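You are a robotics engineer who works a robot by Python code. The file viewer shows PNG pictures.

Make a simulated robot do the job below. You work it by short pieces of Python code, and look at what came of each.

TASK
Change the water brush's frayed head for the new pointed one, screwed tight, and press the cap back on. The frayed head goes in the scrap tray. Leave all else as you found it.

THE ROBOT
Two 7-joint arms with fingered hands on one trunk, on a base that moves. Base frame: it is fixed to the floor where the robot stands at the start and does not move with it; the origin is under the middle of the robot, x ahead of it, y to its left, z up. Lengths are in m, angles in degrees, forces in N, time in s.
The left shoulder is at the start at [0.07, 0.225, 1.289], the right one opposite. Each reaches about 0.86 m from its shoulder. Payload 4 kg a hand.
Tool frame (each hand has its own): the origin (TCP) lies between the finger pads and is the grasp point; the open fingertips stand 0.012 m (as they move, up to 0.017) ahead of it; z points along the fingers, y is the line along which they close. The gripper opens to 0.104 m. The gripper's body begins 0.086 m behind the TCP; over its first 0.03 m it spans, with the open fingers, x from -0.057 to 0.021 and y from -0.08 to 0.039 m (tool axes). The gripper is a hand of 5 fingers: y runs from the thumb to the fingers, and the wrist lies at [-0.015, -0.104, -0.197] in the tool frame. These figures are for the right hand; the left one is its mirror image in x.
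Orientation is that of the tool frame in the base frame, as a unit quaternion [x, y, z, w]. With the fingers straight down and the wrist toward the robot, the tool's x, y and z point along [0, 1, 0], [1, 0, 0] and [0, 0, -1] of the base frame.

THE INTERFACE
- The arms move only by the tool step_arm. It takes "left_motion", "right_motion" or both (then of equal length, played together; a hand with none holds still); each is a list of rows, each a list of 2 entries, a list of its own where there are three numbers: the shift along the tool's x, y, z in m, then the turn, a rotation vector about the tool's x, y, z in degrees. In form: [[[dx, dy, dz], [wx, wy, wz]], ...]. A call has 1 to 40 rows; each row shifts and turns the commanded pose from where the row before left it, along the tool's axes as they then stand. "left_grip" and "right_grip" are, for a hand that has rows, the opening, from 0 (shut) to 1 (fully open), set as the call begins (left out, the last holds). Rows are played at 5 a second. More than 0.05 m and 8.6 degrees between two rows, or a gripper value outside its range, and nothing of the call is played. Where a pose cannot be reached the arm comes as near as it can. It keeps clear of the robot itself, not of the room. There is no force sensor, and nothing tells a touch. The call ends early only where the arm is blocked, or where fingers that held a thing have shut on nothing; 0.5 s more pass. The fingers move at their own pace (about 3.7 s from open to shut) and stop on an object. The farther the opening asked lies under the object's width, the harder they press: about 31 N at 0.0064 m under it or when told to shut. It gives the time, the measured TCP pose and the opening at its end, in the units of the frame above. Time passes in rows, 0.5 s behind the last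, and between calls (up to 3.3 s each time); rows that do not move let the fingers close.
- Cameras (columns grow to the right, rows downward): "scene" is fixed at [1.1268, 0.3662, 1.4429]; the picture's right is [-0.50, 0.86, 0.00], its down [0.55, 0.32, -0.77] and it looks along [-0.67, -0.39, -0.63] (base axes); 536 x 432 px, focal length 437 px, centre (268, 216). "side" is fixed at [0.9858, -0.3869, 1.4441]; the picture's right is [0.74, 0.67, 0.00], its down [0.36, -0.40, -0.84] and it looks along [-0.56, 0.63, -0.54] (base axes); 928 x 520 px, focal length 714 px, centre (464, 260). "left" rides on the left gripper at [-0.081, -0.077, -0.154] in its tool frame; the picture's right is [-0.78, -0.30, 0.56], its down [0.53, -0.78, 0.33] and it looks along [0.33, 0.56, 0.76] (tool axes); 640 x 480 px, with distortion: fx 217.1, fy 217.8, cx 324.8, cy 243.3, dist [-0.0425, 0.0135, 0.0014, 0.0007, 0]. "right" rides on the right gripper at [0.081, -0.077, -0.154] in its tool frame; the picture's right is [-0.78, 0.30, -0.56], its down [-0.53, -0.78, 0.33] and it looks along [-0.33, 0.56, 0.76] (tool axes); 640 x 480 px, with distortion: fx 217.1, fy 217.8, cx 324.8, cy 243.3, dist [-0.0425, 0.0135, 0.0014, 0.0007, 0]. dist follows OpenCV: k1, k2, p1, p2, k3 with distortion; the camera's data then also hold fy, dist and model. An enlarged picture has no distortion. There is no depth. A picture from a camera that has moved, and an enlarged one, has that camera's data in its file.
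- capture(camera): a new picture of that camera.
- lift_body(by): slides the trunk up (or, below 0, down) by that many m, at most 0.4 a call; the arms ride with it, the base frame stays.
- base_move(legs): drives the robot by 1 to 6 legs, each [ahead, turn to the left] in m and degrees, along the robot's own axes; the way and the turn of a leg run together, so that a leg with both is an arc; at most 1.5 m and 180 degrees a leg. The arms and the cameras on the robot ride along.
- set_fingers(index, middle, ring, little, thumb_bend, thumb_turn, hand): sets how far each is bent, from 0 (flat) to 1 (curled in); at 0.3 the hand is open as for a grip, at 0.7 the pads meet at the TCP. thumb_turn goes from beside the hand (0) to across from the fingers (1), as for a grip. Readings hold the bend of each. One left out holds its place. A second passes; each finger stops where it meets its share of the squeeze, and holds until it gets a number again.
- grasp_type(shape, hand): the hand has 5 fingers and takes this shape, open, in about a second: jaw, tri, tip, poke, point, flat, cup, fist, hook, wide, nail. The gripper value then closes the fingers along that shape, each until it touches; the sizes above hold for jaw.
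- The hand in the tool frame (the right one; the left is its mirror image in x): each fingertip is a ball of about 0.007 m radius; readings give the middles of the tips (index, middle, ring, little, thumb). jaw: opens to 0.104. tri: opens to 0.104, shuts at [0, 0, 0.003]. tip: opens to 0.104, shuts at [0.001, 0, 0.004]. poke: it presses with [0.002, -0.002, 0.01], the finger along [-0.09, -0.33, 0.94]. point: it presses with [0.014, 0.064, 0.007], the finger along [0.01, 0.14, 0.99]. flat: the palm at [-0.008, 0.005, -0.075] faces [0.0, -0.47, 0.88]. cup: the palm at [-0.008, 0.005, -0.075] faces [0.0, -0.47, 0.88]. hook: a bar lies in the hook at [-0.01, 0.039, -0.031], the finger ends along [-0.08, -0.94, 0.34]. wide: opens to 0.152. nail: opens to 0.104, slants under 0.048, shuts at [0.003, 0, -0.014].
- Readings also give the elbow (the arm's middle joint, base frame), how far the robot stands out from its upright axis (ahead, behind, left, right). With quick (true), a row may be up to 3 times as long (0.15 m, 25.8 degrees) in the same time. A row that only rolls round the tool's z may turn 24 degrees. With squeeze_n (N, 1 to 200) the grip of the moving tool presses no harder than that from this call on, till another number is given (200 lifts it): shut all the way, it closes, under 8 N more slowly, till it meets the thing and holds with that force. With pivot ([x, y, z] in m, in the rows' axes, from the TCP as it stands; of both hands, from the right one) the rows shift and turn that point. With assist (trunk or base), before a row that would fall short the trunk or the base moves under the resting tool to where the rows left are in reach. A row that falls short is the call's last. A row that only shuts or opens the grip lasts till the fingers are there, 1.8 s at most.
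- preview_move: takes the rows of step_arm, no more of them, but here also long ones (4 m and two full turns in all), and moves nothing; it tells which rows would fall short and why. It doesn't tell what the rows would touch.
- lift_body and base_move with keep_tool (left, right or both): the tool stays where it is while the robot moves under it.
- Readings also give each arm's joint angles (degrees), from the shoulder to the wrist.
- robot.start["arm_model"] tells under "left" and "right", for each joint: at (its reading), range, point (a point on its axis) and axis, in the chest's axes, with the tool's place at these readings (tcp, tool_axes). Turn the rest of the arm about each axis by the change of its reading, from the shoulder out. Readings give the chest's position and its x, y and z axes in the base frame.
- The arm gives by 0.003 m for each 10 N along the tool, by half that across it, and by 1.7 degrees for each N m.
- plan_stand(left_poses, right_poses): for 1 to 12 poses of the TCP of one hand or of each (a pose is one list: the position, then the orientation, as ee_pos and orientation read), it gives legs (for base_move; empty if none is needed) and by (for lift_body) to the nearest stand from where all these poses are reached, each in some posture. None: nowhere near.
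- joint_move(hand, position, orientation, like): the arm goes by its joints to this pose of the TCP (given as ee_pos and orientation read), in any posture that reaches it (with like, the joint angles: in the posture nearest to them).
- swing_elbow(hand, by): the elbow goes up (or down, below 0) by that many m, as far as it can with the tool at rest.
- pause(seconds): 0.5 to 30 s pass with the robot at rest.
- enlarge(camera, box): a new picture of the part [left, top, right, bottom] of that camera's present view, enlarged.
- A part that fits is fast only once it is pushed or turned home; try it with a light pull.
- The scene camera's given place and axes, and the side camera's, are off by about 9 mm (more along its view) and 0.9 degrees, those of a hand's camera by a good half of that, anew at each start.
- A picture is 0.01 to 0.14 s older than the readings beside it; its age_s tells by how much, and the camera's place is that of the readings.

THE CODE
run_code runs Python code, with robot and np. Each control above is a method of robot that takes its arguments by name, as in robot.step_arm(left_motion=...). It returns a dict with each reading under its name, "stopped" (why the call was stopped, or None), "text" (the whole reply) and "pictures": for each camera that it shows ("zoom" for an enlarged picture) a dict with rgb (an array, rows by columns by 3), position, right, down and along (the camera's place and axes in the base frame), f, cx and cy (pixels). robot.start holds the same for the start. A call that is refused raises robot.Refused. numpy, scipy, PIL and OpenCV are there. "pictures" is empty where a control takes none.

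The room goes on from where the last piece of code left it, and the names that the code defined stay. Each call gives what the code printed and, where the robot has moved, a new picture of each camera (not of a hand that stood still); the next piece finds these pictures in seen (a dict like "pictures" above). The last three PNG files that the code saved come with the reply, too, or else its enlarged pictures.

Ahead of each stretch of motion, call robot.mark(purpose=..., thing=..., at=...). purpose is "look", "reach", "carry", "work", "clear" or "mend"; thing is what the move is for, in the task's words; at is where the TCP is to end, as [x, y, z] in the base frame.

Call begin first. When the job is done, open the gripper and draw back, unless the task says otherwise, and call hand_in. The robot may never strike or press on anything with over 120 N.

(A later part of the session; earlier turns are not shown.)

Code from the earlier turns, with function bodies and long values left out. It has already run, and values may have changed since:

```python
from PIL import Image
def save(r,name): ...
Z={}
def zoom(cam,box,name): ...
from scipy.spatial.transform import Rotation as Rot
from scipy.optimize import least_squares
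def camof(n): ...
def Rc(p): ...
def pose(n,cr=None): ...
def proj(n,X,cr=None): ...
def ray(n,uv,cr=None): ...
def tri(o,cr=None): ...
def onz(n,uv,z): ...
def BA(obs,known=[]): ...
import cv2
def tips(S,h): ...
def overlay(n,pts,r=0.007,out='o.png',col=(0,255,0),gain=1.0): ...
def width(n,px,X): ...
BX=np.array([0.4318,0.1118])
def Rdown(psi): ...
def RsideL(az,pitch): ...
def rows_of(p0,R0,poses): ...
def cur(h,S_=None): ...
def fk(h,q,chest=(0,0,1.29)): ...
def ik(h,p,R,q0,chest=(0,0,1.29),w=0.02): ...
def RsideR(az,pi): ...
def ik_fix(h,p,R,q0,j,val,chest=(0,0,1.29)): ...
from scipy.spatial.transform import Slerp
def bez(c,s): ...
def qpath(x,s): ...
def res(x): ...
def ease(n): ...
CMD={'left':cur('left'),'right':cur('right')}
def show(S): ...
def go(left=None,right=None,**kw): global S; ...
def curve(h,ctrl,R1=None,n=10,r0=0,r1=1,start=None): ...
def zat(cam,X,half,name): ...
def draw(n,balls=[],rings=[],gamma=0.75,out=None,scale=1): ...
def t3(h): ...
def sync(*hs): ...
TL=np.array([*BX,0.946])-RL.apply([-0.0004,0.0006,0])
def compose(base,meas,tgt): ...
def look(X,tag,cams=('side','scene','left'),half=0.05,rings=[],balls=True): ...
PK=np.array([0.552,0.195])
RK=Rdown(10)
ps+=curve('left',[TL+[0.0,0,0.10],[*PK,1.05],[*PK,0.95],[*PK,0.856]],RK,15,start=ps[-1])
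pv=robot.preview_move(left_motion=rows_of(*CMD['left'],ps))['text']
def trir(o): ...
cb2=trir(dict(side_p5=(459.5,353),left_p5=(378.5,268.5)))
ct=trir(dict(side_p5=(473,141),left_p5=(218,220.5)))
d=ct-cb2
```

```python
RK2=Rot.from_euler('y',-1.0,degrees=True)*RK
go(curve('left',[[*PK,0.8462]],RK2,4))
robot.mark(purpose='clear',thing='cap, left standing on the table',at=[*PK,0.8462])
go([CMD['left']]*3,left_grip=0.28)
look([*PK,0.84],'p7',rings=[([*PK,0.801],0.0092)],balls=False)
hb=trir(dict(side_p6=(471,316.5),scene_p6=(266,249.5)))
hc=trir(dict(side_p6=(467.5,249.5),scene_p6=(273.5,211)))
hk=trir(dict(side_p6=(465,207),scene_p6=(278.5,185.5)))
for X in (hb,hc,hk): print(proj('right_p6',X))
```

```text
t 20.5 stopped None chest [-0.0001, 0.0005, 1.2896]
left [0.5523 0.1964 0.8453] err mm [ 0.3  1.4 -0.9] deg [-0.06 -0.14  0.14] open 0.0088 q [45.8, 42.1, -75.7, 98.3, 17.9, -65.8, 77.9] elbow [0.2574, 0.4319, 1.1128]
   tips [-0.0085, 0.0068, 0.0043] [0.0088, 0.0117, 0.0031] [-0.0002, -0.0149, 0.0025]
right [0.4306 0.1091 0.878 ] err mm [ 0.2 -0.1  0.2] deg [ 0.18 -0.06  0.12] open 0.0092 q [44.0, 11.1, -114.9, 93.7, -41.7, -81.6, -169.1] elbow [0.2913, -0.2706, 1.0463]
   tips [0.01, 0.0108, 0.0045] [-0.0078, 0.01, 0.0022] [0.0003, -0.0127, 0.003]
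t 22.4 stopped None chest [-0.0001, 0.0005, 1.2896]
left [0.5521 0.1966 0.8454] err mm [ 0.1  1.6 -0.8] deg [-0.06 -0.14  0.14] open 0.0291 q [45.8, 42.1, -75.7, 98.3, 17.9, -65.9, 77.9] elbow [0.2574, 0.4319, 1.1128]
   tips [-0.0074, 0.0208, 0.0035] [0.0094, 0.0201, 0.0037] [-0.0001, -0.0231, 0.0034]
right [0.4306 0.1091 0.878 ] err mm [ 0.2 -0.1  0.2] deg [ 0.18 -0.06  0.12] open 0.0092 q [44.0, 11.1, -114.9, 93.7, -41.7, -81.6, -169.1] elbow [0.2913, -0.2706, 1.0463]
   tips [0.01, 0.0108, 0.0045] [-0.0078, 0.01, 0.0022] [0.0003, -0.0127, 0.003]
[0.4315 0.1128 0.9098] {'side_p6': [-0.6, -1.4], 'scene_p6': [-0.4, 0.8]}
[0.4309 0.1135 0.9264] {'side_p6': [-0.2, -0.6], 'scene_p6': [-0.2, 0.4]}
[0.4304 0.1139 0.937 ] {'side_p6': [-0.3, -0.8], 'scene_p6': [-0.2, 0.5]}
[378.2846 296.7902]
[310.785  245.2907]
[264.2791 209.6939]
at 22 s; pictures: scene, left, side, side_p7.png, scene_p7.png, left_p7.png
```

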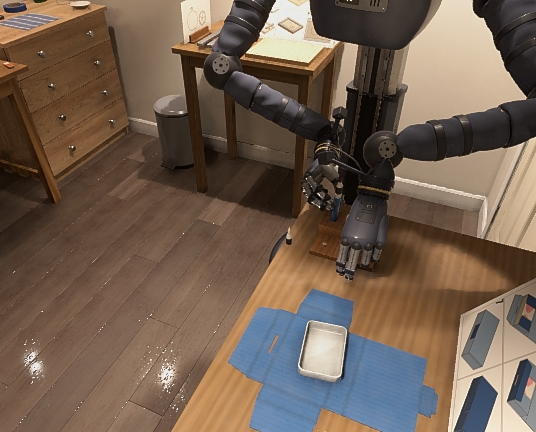

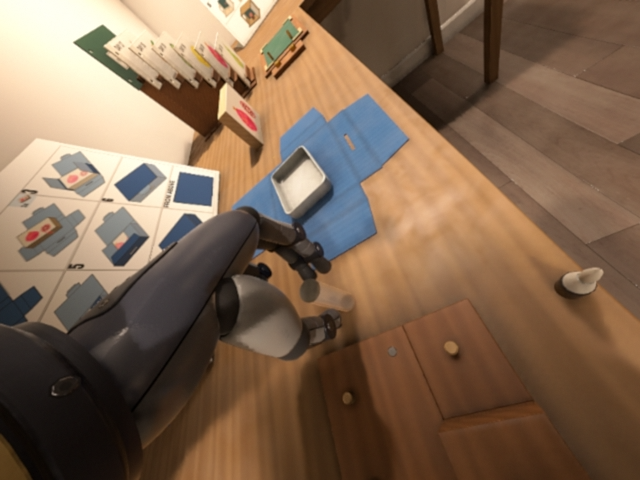

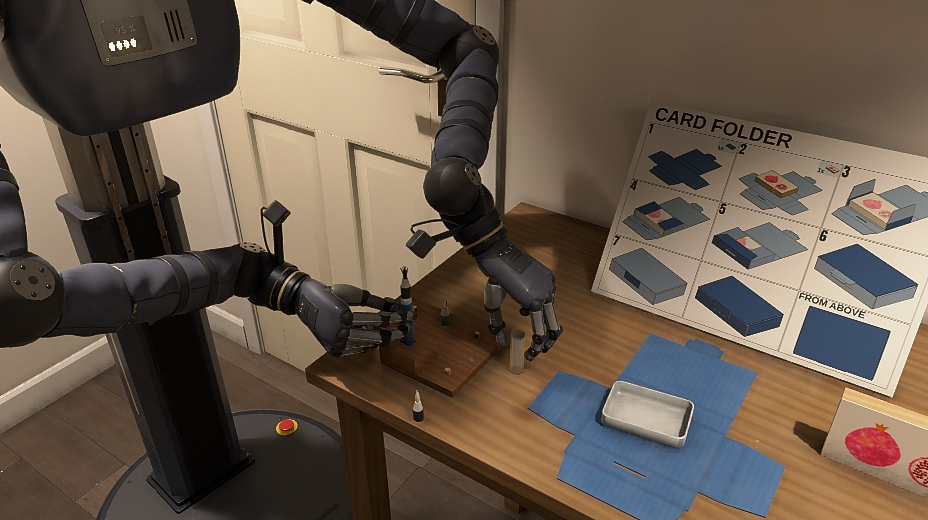

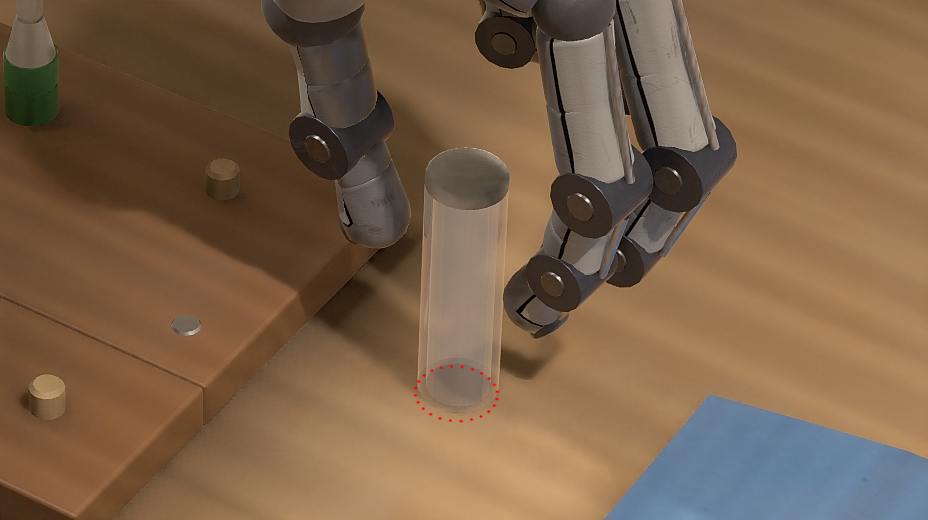

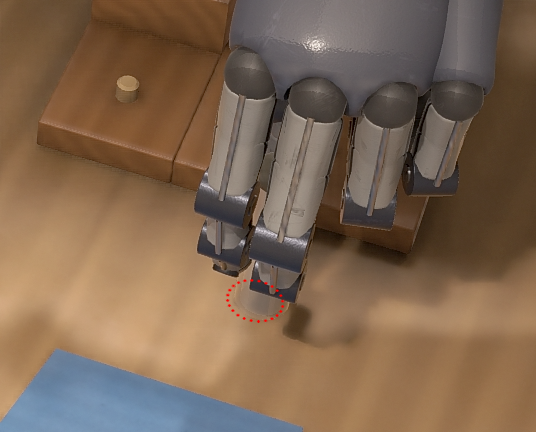

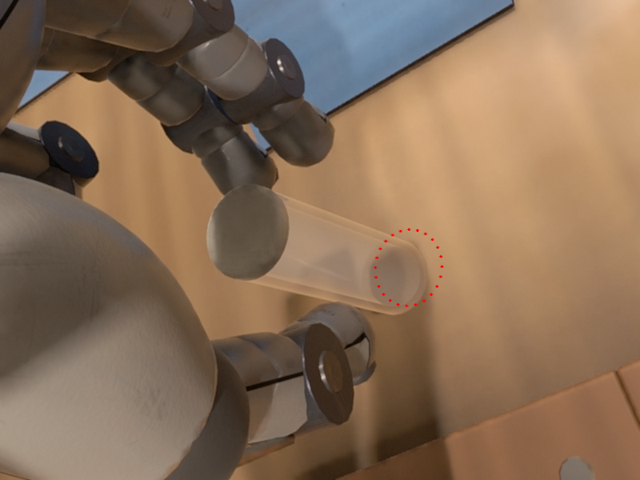

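```python
from scipy.ndimage import map_coordinates, gaussian_filter
def axis_of(x): a=np.array([x[3],x[4],1.]); return a/np.linalg.norm(a)
def model_pts(n,x,model):
    t,R=pose(n); a=axis_of(x); o=x[:3]; v=t-o; v=v-a*(v@a); v/=np.linalg.norm(v); s=np.cross(a,v); P_=[];T_=[]
    for h0,h1,r0,r1,k in model['sil']:
        for u in np.linspace(0,1,k):
            for sg in (1,-1):
                P_.append(o+a*(h0+(h1-h0)*u)+sg*s*(r0+(r1-r0)*u)); T_.append(a*(h1-h0)+sg*s*(r1-r0))
    for h,r,amax,k in model['ring']:
        for th in np.radians(np.linspace(-amax,amax,k)):
            P_.append(o+a*h+r*(np.cos(th)*v+np.sin(th)*s)); T_.append(-np.sin(th)*v+np.cos(th)*s)
    P_=np.array(P_);T_=np.array(T_);T_/=np.linalg.norm(T_,axis=1)[:,None]
    uv=proj(n,P_); d=proj(n,P_+1e-4*T_)-uv; d/=np.linalg.norm(d,axis=1)[:,None]
    return uv,np.stack([-d[:,1],d[:,0]],1)
def edges(n,uv,nr,w):
    im=gaussian_filter(np.sqrt(np.array(Z[n]['rgb'],float)),(0.7,0.7,0)); k=np.arange(-w-1,w+1.01,0.25)
    pts=uv[:,None,:]+k[None,:,None]*nr[:,None,:]-0.5
    pr=np.stack([map_coordinates(im[...,c],[pts[...,1],pts[...,0]],order=1,mode='nearest') for c in range(3)],-1)
    g=np.linalg.norm(pr[:,8:]-pr[:,:-8],axis=-1); kk=k[4:-4]; g2=g*np.exp(-0.5*(kk/w)**2); i=g2.argmax(1)
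    gm=g[np.arange(len(i)),i]; ok=(i>0)&(i<len(kk)-1)
    return uv+kk[i][:,None]*nr,np.clip(gm/1.5,0,1)*ok
def fit(views,x0,model,ws=(6,4,3,2),free=(0,1,2,3,4),out='fit.png',verbose=True):
    x=np.array(x0,float); free=list(free)
    for w in ws:
        D=[]
        for n in views:
            uv,nr=model_pts(n,x,model); e,wt=edges(n,uv,nr,w); D.append((n,e,nr,wt))
        def res(y):
            xx=x.copy(); xx[free]=y
            return np.concatenate([((model_pts(n,xx,model)[0]-e)*nr).sum(1)*wt for n,e,nr,wt in D])
        s=least_squares(res,x[free],loss='cauchy',f_scale=1.0,x_scale=np.array([1e-3,1e-3,1e-3,.03,.03])[free]); x[free]=s.x
    if verbose: print('fit',x[:3],'tilt deg',np.degrees(x[3:]).round(2),'med res',np.median(np.abs(s.fun)).round(2))
    if out: sheet(views,[(x,model)],out)
    return x
def sheet(views,items,out,sz=480,m=30):
    ims=[]
    for n in views:
        UV=[model_pts(n,x,md)[0] for x,md in items]; A=np.concatenate(UV); c=(A.max(0)+A.min(0))/2; hf=(A.max(0)-A.min(0)).max()/2+m; sc=sz/(2*hf)
        Mx=np.array([[sc,0,-(c[0]-hf-0.5)*sc-0.5],[0,sc,-(c[1]-hf-0.5)*sc-0.5]])
        im=cv2.warpAffine((255*(np.array(Z[n]['rgb'])/255.)**0.7).astype('uint8'),Mx,(sz,sz),flags=cv2.INTER_CUBIC)
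        for uv,col in zip(UV,[(255,0,0),(0,255,0),(0,200,255)]):
            for q in (uv-c+hf)*sc-0.5: cv2.circle(im,(int(q[0]*16),int(q[1]*16)),18,col,-1,cv2.LINE_AA,4)
        ims.append(im)
    Image.fromarray(np.concatenate(ims,1)).save(out)
HEAD=dict(sil=[(0.001,0.016,.0065,.0065,10),(0.0185,0.027,.0057,.0034,7)],ring=[(0,.0065,70,11),(0.017,.006,70,11)])
NECK=dict(sil=[(-0.008,-0.001,.0068,.0068,6)],ring=[(-0.009,.0068,70,11)])
HN=dict(sil=HEAD['sil']+NECK['sil'],ring=HEAD['ring']+NECK['ring'])
xnew=fit(['side3','scene3'],[.5161,.0453,.8014,0,0],HEAD,out='a.png')
xold=fit(['side_p6','scene_p6'],[*hb,-.03,.03],HN,out=None)
sheet(['side_p6','scene_p6','right_p6'],[(xold,HN)],'b.png')
x00=fit(['side2','scene2'],[*BX,.909,0,0],HEAD,out='c.png')
```

```text
fit [0.5161 0.0456 0.8012] tilt deg [ 0.09 -0.36] med res 0.25
fit [0.431  0.1134 0.9094] tilt deg [-0.02  0.48] med res 0.35
fit [0.432  0.1117 0.9091] tilt deg [-0.25 -0.14] med res 0.24
at 22 s; pictures: a.png, b.png, c.png
```

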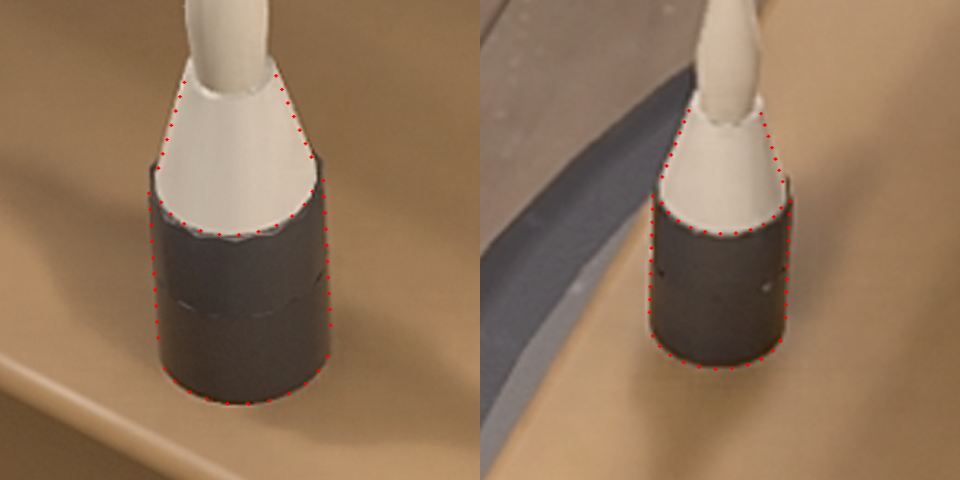

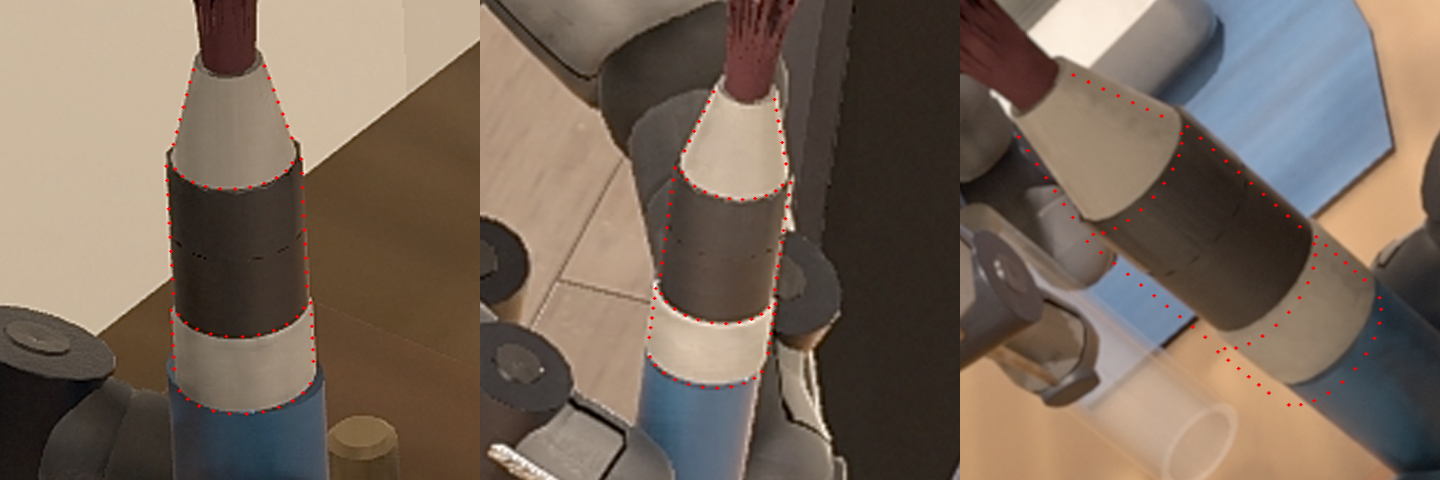

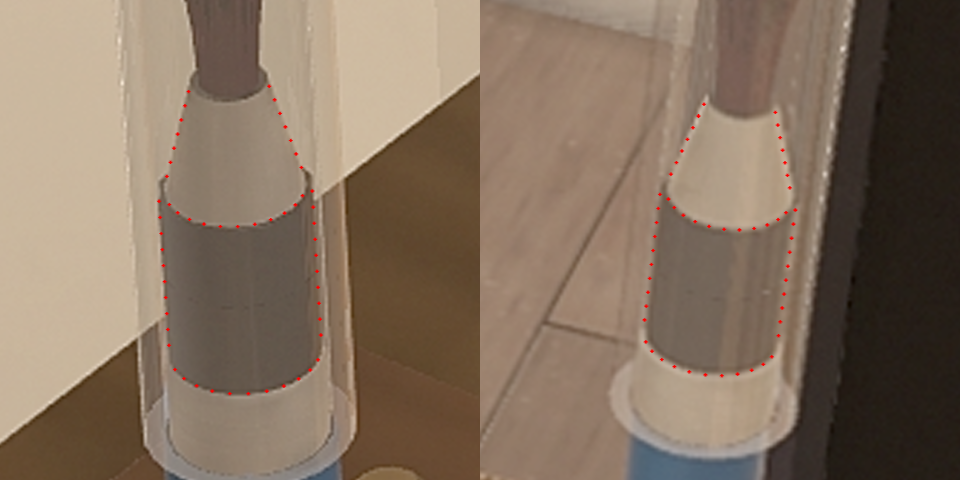

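```python
CAP0=trir(dict(side_p7=(468,175),left_p7=(246,232))); CAPCMD=(CMD['left'][0].copy(),CMD['left'][1])
OFF=np.array([.001,.0012,-.0008]); CMD['left']=(CMD['left'][0]+OFF,CMD['left'][1])
xb=xold.copy(); xb[3:]=np.radians([-0.3,0.7])
def Rtilt(a): 
    v=np.cross([0,0,1.],a); return Rot.from_rotvec(v/ max(np.linalg.norm(v),1e-9)*np.arcsin(np.linalg.norm(v)))
G=np.array([0,0.001,0.0035])
def onaxis(x,h,psi,g=None):
    a=axis_of(x); R=Rtilt(a)*Rdown(psi); return x[:3]+a*h-R.apply(G if g is None else g),R
p_end,R_end=onaxis(xb,0.010,-150)
p0=CMD['left'][0]
ps=curve('left',[p0+[0,0,0.035]],Rdown(10),3)
ctrl=[ps[-1][0],p0+[0,0,0.15],np.array([.50,.15,1.01]),p_end+[0,0,0.10],p_end+[0,0,0.05]]
n=22
for i in range(1,n+1):
    s=i/n; ps.append((bez(ctrl,s),Slerp([0,1],Rot.concatenate([Rot.identity(),Rtilt(axis_of(xb))]))(s)*Rdown(10-152*s)))
ps+=[(p_end+[0,0,dz],onaxis(xb,0,a)[1]) for dz,a in ((.038,-146),(.026,-149),(.015,-150),(.006,-150),(0,-150))]
print(np.array([p for p,_ in ps]).round(3)[::2])
pv=robot.preview_move(left_motion=rows_of(*CMD['left'],ps+[onaxis(xb,.01,a) for a in (-120,-90,-60,-30,0,30,55)]))['text']; print(pv)
if 'short' not in pv:
    robot.mark(purpose='reach',thing='frayed head',at=p_end.tolist())
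    go(ps,left_grip=0.24)
    look([*BX,0.925],'p8',cams=('side','scene','left'),half=0.04)
```

```text
[0.5504 0.1984 0.8609] {'side_p7': [1.7, -2.0], 'left_p7': [2.9, 0.2]}
[[0.553 0.196 0.856]
 [0.553 0.196 0.88 ]
 [0.55  0.194 0.918]
 [0.543 0.188 0.946]
 [0.533 0.18  0.968]
 [0.519 0.17  0.984]
 [0.503 0.159 0.995]
 [0.487 0.148 1.002]
 [0.471 0.137 1.005]
 [0.456 0.128 1.003]
 [0.443 0.121 0.998]
 [0.435 0.116 0.988]
 [0.432 0.114 0.973]
 [0.432 0.114 0.949]
 [0.432 0.114 0.929]]
every row is in reach
left fingertips at the last pose, as now bent (base frame): [[0.448, 0.125, 0.918], [0.434, 0.135, 0.918], [0.405, 0.122, 0.978], [0.395, 0.127, 0.984], [0.416, 0.094, 0.92]]
t 28.8 stopped None chest [-0.0001, 0.0004, 1.2902]
left [0.4293 0.1142 0.9214] err mm [-2.5  0.1 -1.5] deg [ 0.06 -0.12 -0.16] open 0.0231 q [64.4, 33.5, -82.3, 87.0, 105.9, -87.2, -100.4] elbow [0.329, 0.3902, 1.1695]
   tips [-0.0083, 0.0188, 0.0028] [0.0086, 0.0191, 0.0041] [0.0003, -0.0202, 0.0031]
right [0.4306 0.109  0.878 ] err mm [ 0.2 -0.2  0.2] deg [ 0.24 -0.03  0.04] open 0.0086 q [44.0, 11.0, -114.9, 93.5, -41.7, -81.6, -169.0] elbow [0.2922, -0.2678, 1.0492]
   tips [0.0094, 0.0113, 0.0043] [-0.0088, 0.0107, 0.0031] [0.0003, -0.0127, 0.003]
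at 29 s; pictures: scene, left, side, side_p8.png, scene_p8.png, left_p8.png
```

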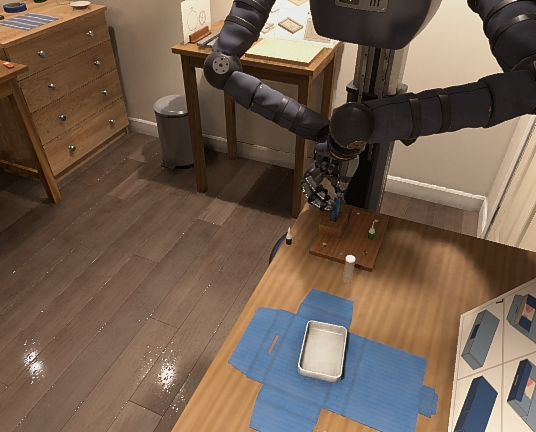

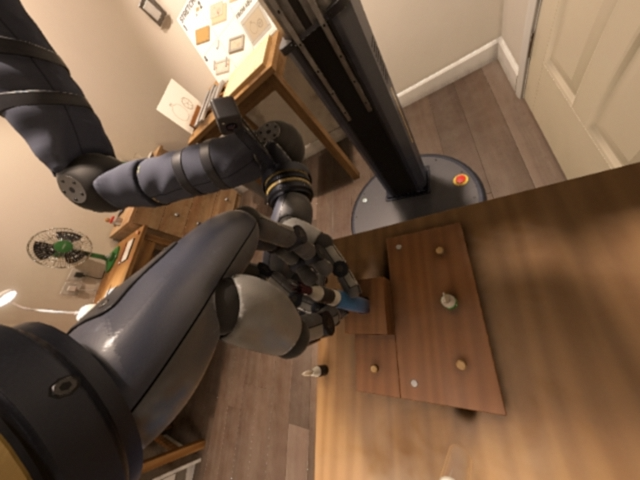

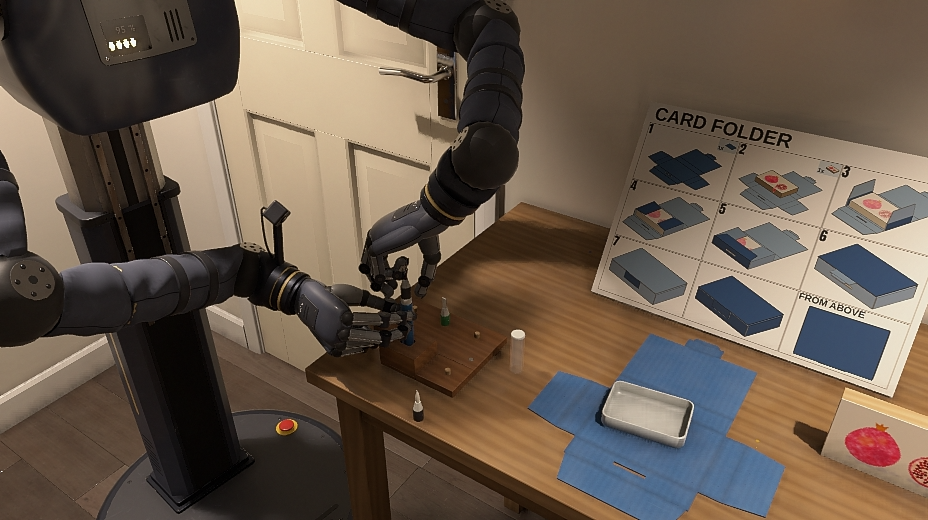

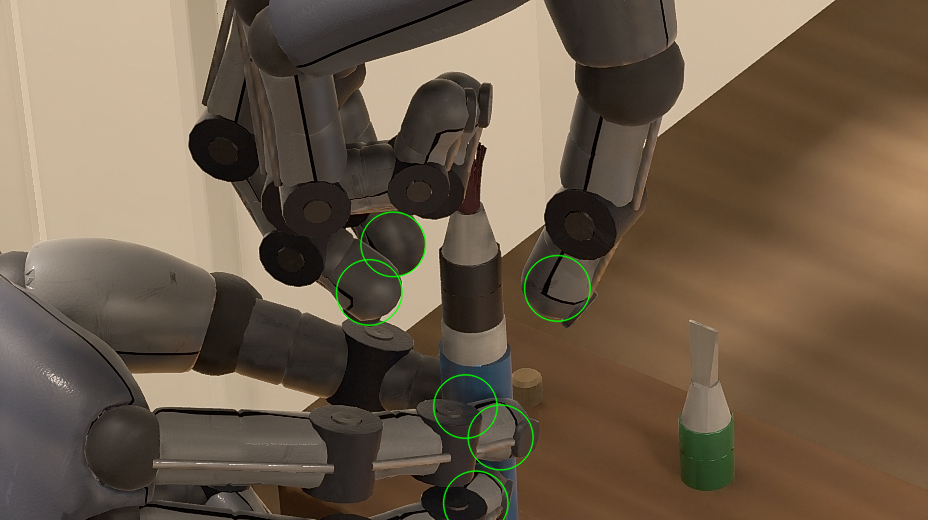

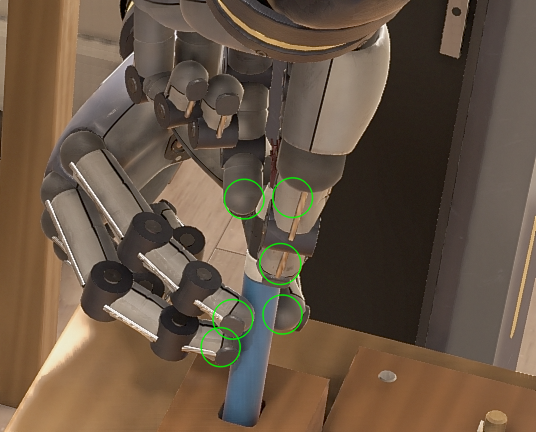

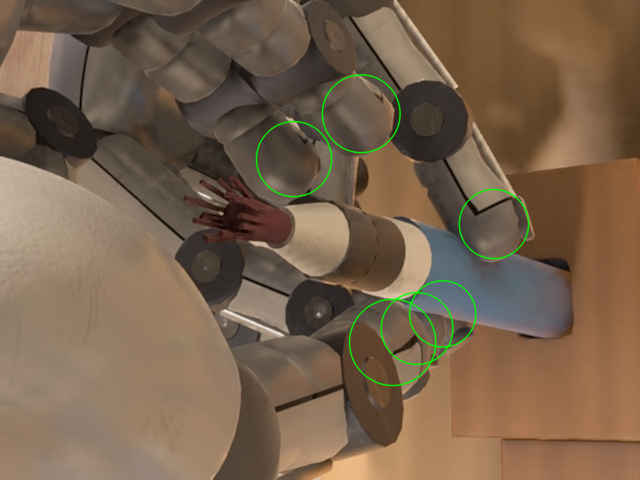

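```python
# tie the (static) right camera to the fixed cameras with the p6 head pose
Zr0={k:np.array(Z['right_p6'][k]) for k in('position','right','down','along')}
xr=fit(['right_p6'],np.r_[xb[:3]+[0.0007,-0.0012,0.0012],xb[3:]],HN,ws=(10,6,4,2),free=(0,1,2),out=None)
Zr0['position']=Zr0['position']-(xr[:3]-xb[:3]); print(xr[:3]-xb[:3])
def fixr(n): Z[n]=dict(Z[n]); Z[n].update(Zr0); return n
fixr('right_p6')
x6=fit(['side_p6','scene_p6','right_p6'],xb,HN,out='a.png')
fixr(zat('right',[*BX,0.925],0.04,'right_p8'))
x8=fit(['side_p8','right_p8'],x6,HN,out='b.png')
p,R=cur('left'); print('collar in tool',R.inv().apply(x8[:3]+axis_of(x8)*.01-p))
x8l=fit(['left_p8'],x8,HN,ws=(10,6,4,2),free=(0,1,2),out='c.png'); print('left cam offset tool',R.inv().apply(x8l[:3]-x8[:3]))
```

```text
fit [0.435  0.114  0.9085] tilt deg [-0.3  0.7] med res 0.34
[ 0.004   0.0006 -0.0009]
fit [0.431  0.1134 0.9094] tilt deg [-0.41  0.71] med res 0.45
fit [0.4312 0.114  0.9094] tilt deg [ 0.96 -0.56] med res 0.29
collar in tool [ 0.0013 -0.0016  0.002 ]
fit [0.4322 0.1105 0.9064] tilt deg [ 0.96 -0.56] med res 0.35
left cam offset tool [0.0034 0.0008 0.003 ]
at 29 s; pictures: a.png, b.png, c.png
```

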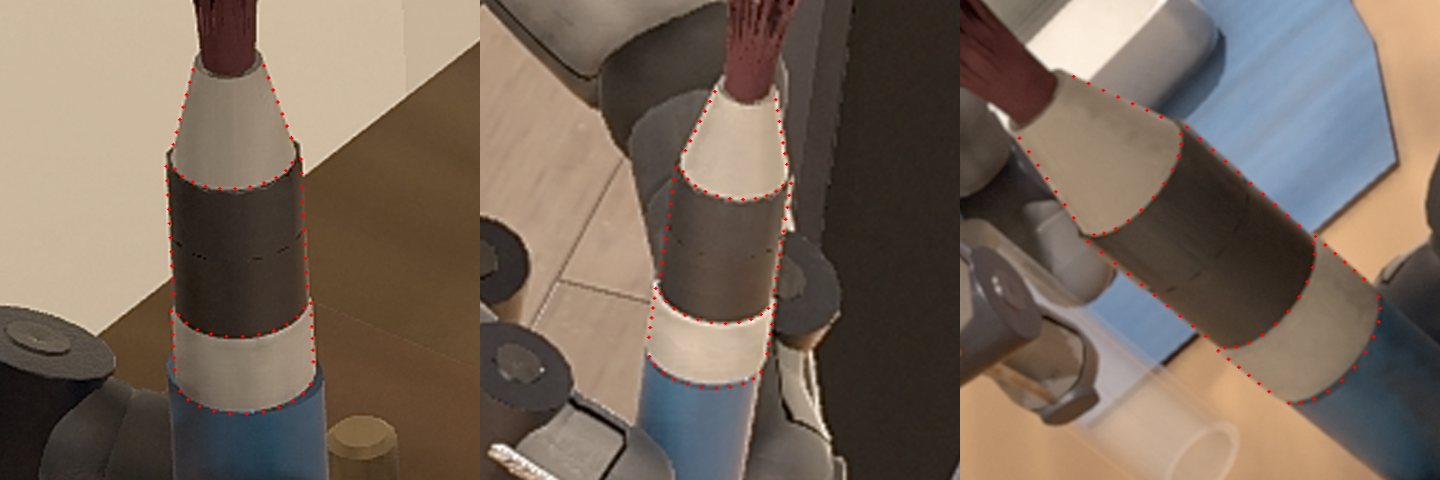

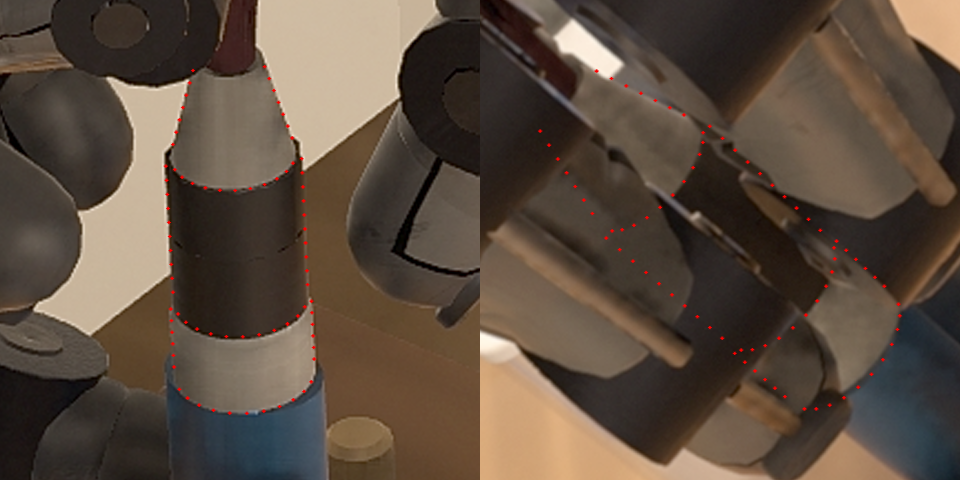

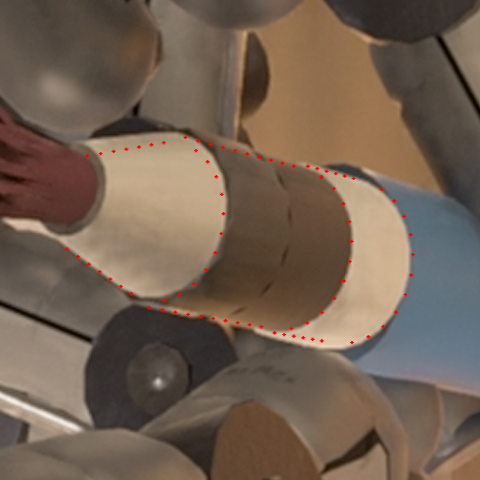

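```python
xb=np.array([.4313,.1139,.9094,*np.radians([-0.2,0.8])])
ET={-150:[-2.3,0.0,-1.2],-65:[-1.2,-0.6,-0.6],20:[0,0,0],60:[0,0.4,0]}
def eerr(psi):
    k=sorted(ET); v=np.array([ET[i] for i in k]); return np.array([np.interp(psi,k,v[:,j]) for j in range(3)])/1000
def pose_at(h,psi,g=None,x=None):
    p,R=onaxis(xb if x is None else x,h,psi,g); return p-eerr(psi),R
def stroke(a0,a1,h0,h1,g=None):
    n=int(np.ceil(abs(a1-a0)/8.3))+1; w=np.ones(n); w[0]=w[-1]=0.5; s=np.cumsum(w)/w.sum()
    return [pose_at(h0+(h1-h0)*u,a0+(a1-a0)*u,g) for u in s]
robot.mark(purpose='work',thing='unscrew the frayed head',at=pose_at(.011,55)[0].tolist())
go([pose_at(.0095,-150)]*5+stroke(-150,55,.0095,.0107),left_grip=0,squeeze_n=20)
look([*BX,0.92],'p9',cams=('side','right','left'),half=0.04,balls=False)
```

```text
t 35.4 stopped None chest [0.0012, -0.0008, 1.2882]
left [0.4307 0.1117 0.9231] err mm [ 0.  -1.2 -0.5] deg [ 0.09 -0.54 -0.02] open 0.0003 q [64.1, 25.2, -94.9, 114.6, 39.7, -115.6, 142.5] elbow [0.3475, 0.3464, 1.1539]
   tips [-0.0114, 0.0061, 0.004] [0.0094, 0.0022, 0.0007] [-0.0021, -0.0062, 0.0024]
right [0.4299 0.1088 0.8781] err mm [-0.5 -0.4  0.3] deg [ 0.04 -0.14  0.14] open 0.0099 q [44.1, 11.0, -114.8, 93.6, -41.7, -81.6, -169.2] elbow [0.2931, -0.2702, 1.0451]
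   tips [0.0094, 0.0113, 0.0043] [-0.0101, 0.0092, 0.0032] [0.0003, -0.0127, 0.003]
at 35 s; pictures: scene, left, side, side_p9.png, right_p9.png, left_p9.png
```

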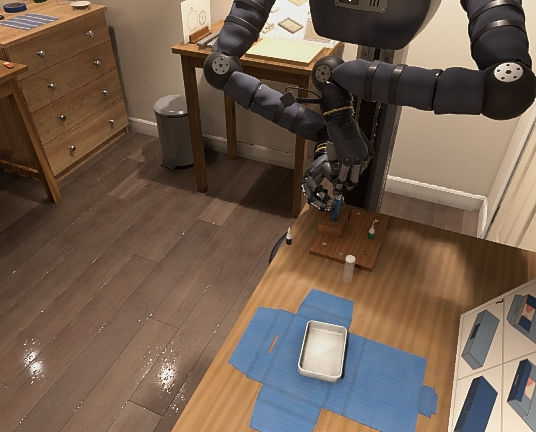

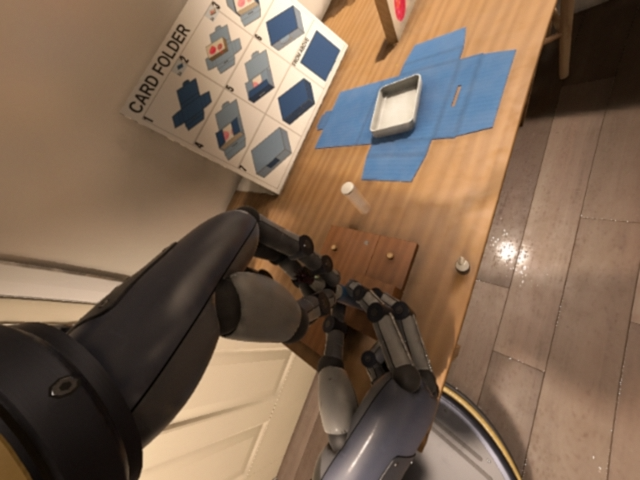

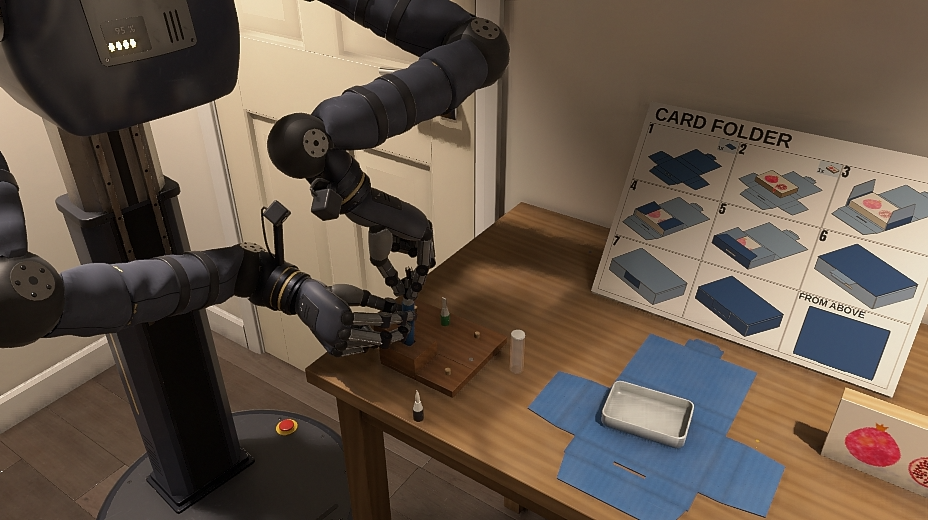

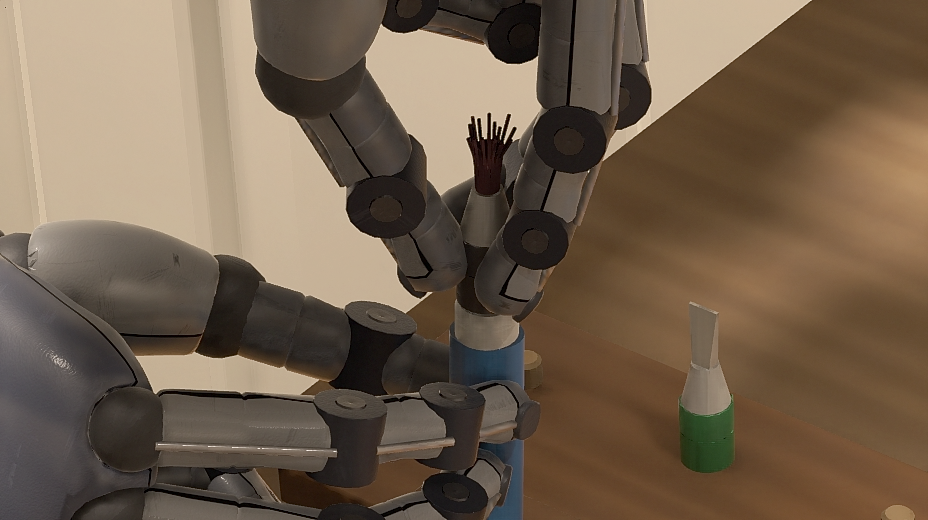

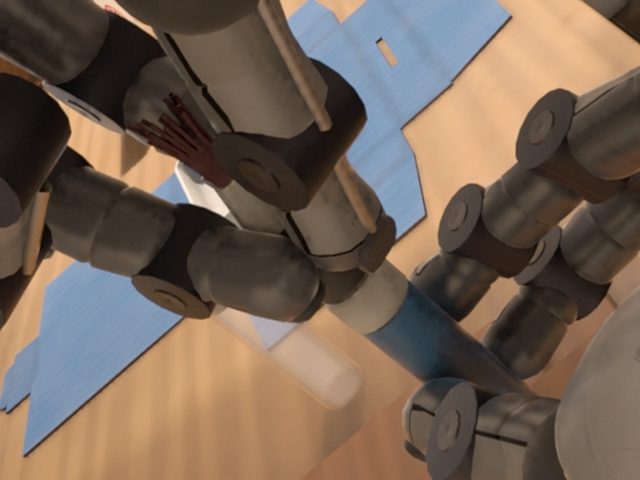

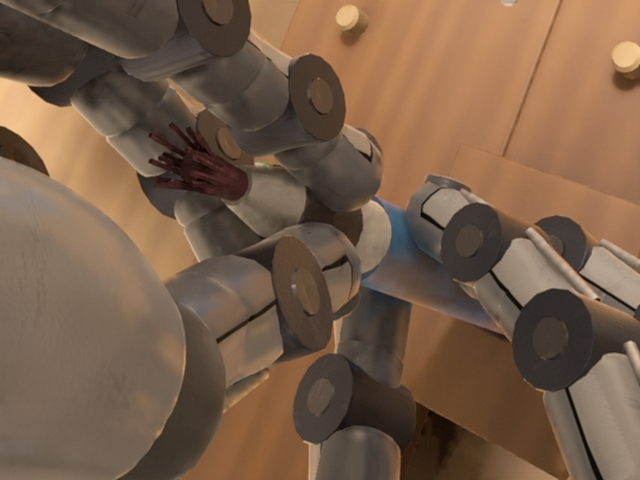

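```python
zat('scene',[*BX,0.92],0.04,'scene_p9'); fixr('right_p9')
def crops(names,X,half,out,sz=400,gamma=0.6):
    rows=[]
    for row in names:
        ims=[]
        for n in row:
            t,R=pose(n); c=proj(n,X); hf=Z[n]['f']*half/((X-t)@R[:,2]); sc=sz/(2*hf)
            Mx=np.array([[sc,0,-(c[0]-hf-0.5)*sc-0.5],[0,sc,-(c[1]-hf-0.5)*sc-0.5]])
            ims.append(cv2.warpAffine((255*(np.array(Z[n]['rgb'])/255.)**gamma).astype('uint8'),Mx,(sz,sz),flags=cv2.INTER_CUBIC))
        rows.append(np.concatenate(ims,1))
    Image.fromarray(np.concatenate(rows,0)).save(out)
crops([['side_p6','scene_p6','right_p6'],['side_p9','scene_p9','right_p9']],np.array([.432,.115,.946]),0.016,'a.png')
crops([['side_p6','scene_p6','right_p6'],['side_p9','scene_p9','right_p9']],np.array([.432,.115,.908]),0.018,'b.png')
for c in ('side','scene'): zat(c,[*BX,0.85],0.04,c+'_p9s')
crops([['side2','scene2'],['side_p9s','scene_p9s']],np.array([.432,.112,.84]),0.018,'c.png')
```

```text
at 35 s; pictures: a.png, b.png, c.png
```

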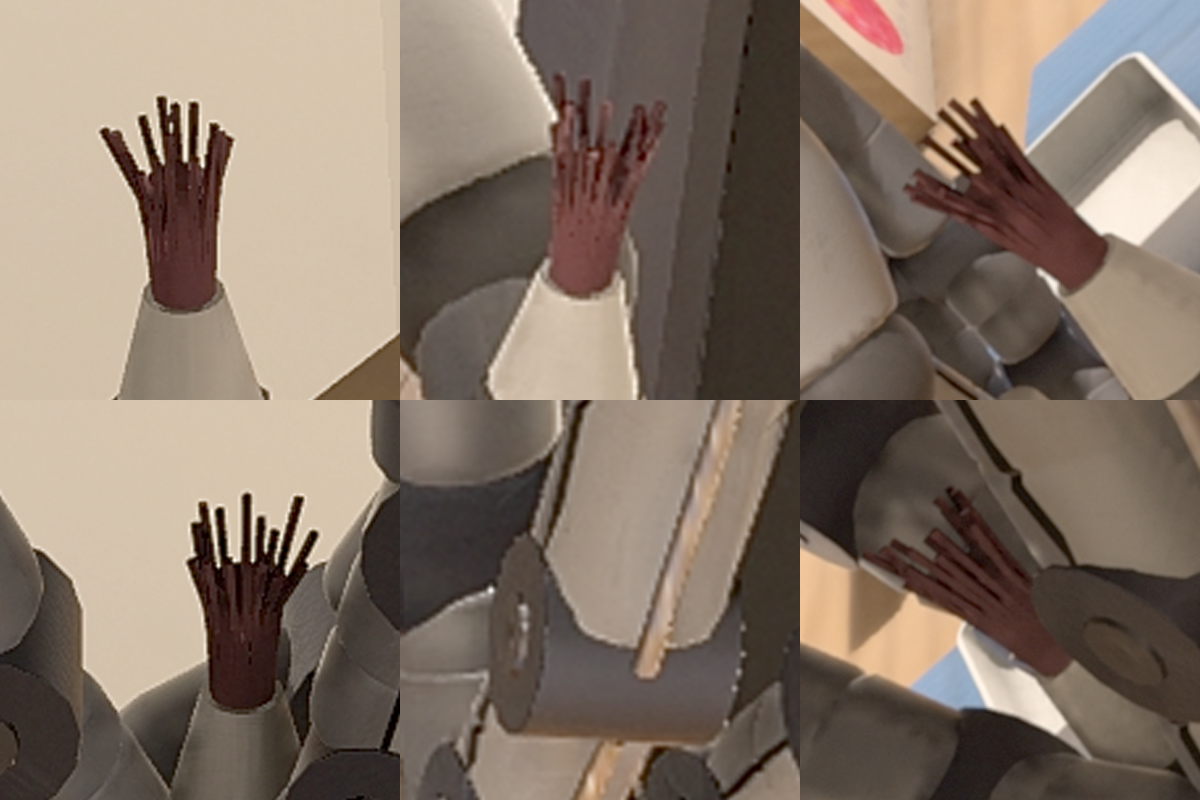

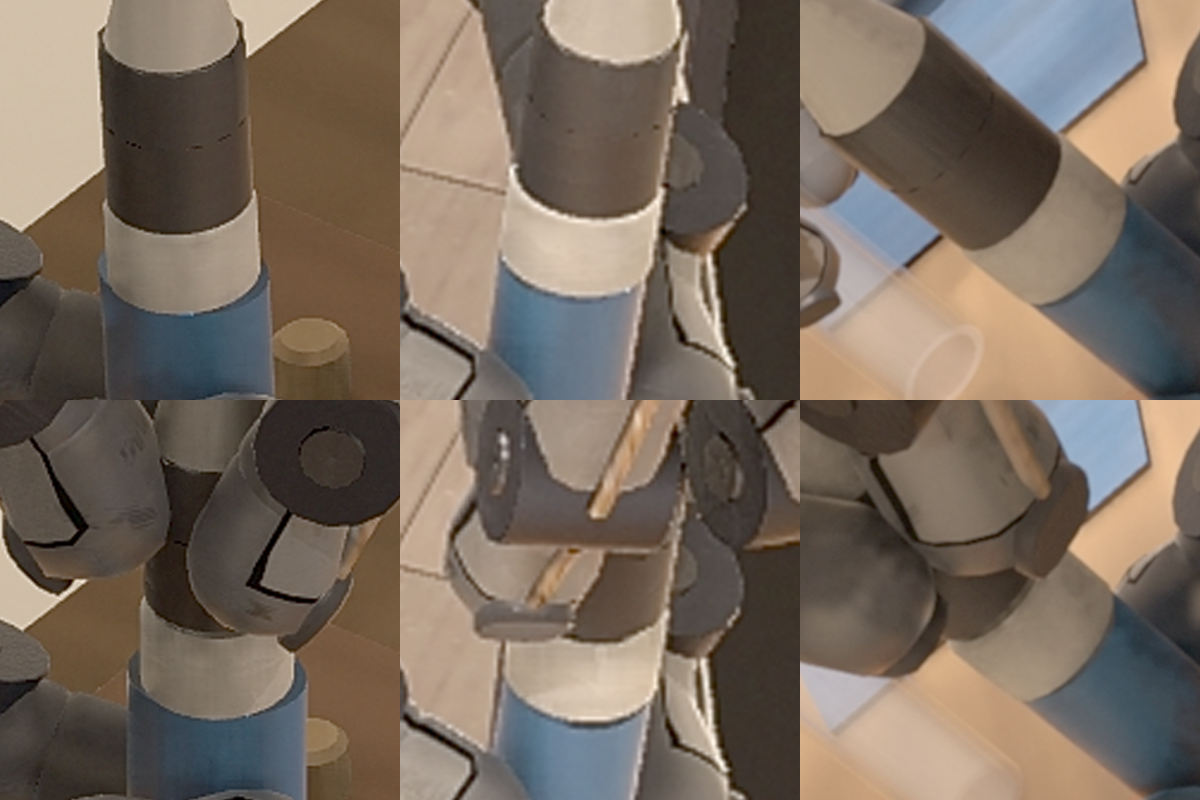

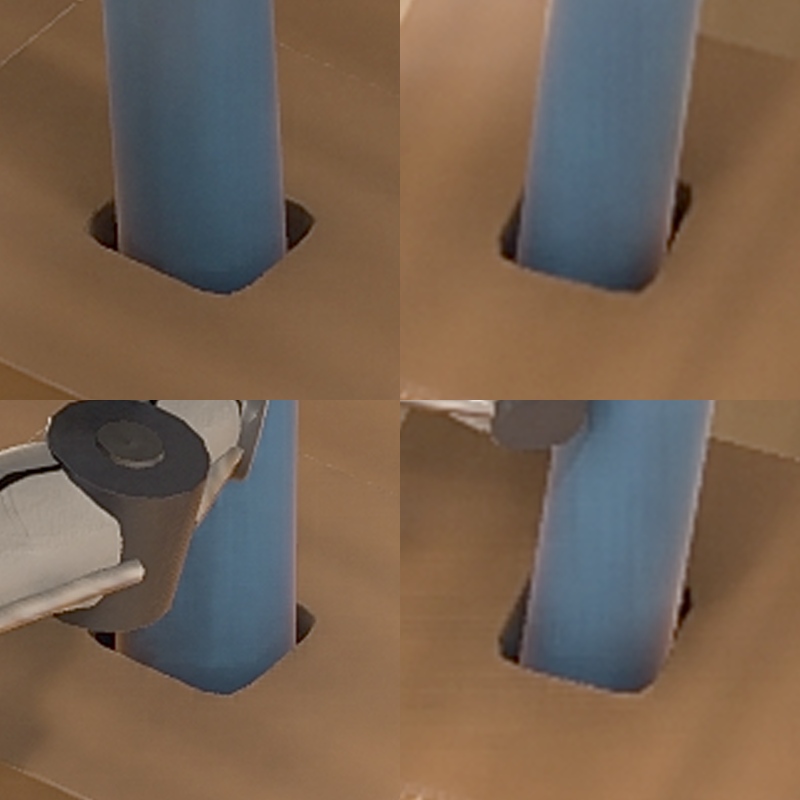

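```python
go([CMD['left']]*3,left_grip=0.26)
def shots(tag,X=None,cams=('side','scene','right'),half=0.04):
    out=[]
    for c in cams:
        n=zat(c,X if X is not None else [*BX,0.925],half,c+'_'+tag); out.append(n)
        if c=='right': fixr(n)
    return out
v=shots('p10')
x10=fit(['side_p10','scene_p10'],[.4335,.1155,.91,.025,.035],HEAD,ws=(8,6,4,2),out=None)
n10=fit(['side_p10','scene_p10'],x10,NECK,free=(0,1,2),out=None)
sheet(v,[(x10,HEAD),(n10,NECK)],'a.png')
draw('side_p10'); draw('right_p10')
```

```text
t 36.7 stopped None chest [0.0008, -0.0003, 1.2883]
left [0.429  0.113  0.9228] err mm [-1.7  0.1 -0.8] deg [ 0.26  0.01 -0.17] open 0.0281 q [64.1, 25.2, -94.9, 114.4, 40.0, -115.4, 142.1] elbow [0.3475, 0.3464, 1.1539]
   tips [-0.0088, 0.0204, 0.0034] [0.0089, 0.0212, 0.0039] [-0.0002, -0.0223, 0.0034]
right [0.4305 0.1073 0.8794] err mm [ 0.1 -1.9  1.6] deg [ 0.18 -0.06  0.12] open 0.0077 q [44.1, 11.1, -114.9, 93.8, -41.7, -81.7, -169.1] elbow [0.2939, -0.2693, 1.051]
   tips [0.0094, 0.0103, 0.0042] [-0.01, 0.0085, 0.0031] [-0.0015, -0.0132, 0.0026]
fit [0.4315 0.1147 0.9095] tilt deg [-1.21  3.02] med res 0.37
fit [0.4318 0.1146 0.9099] tilt deg [-1.21  3.02] med res 0.3
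at 37 s; pictures: scene, left, side, a.png, side_p10.png, right_p10.png
```

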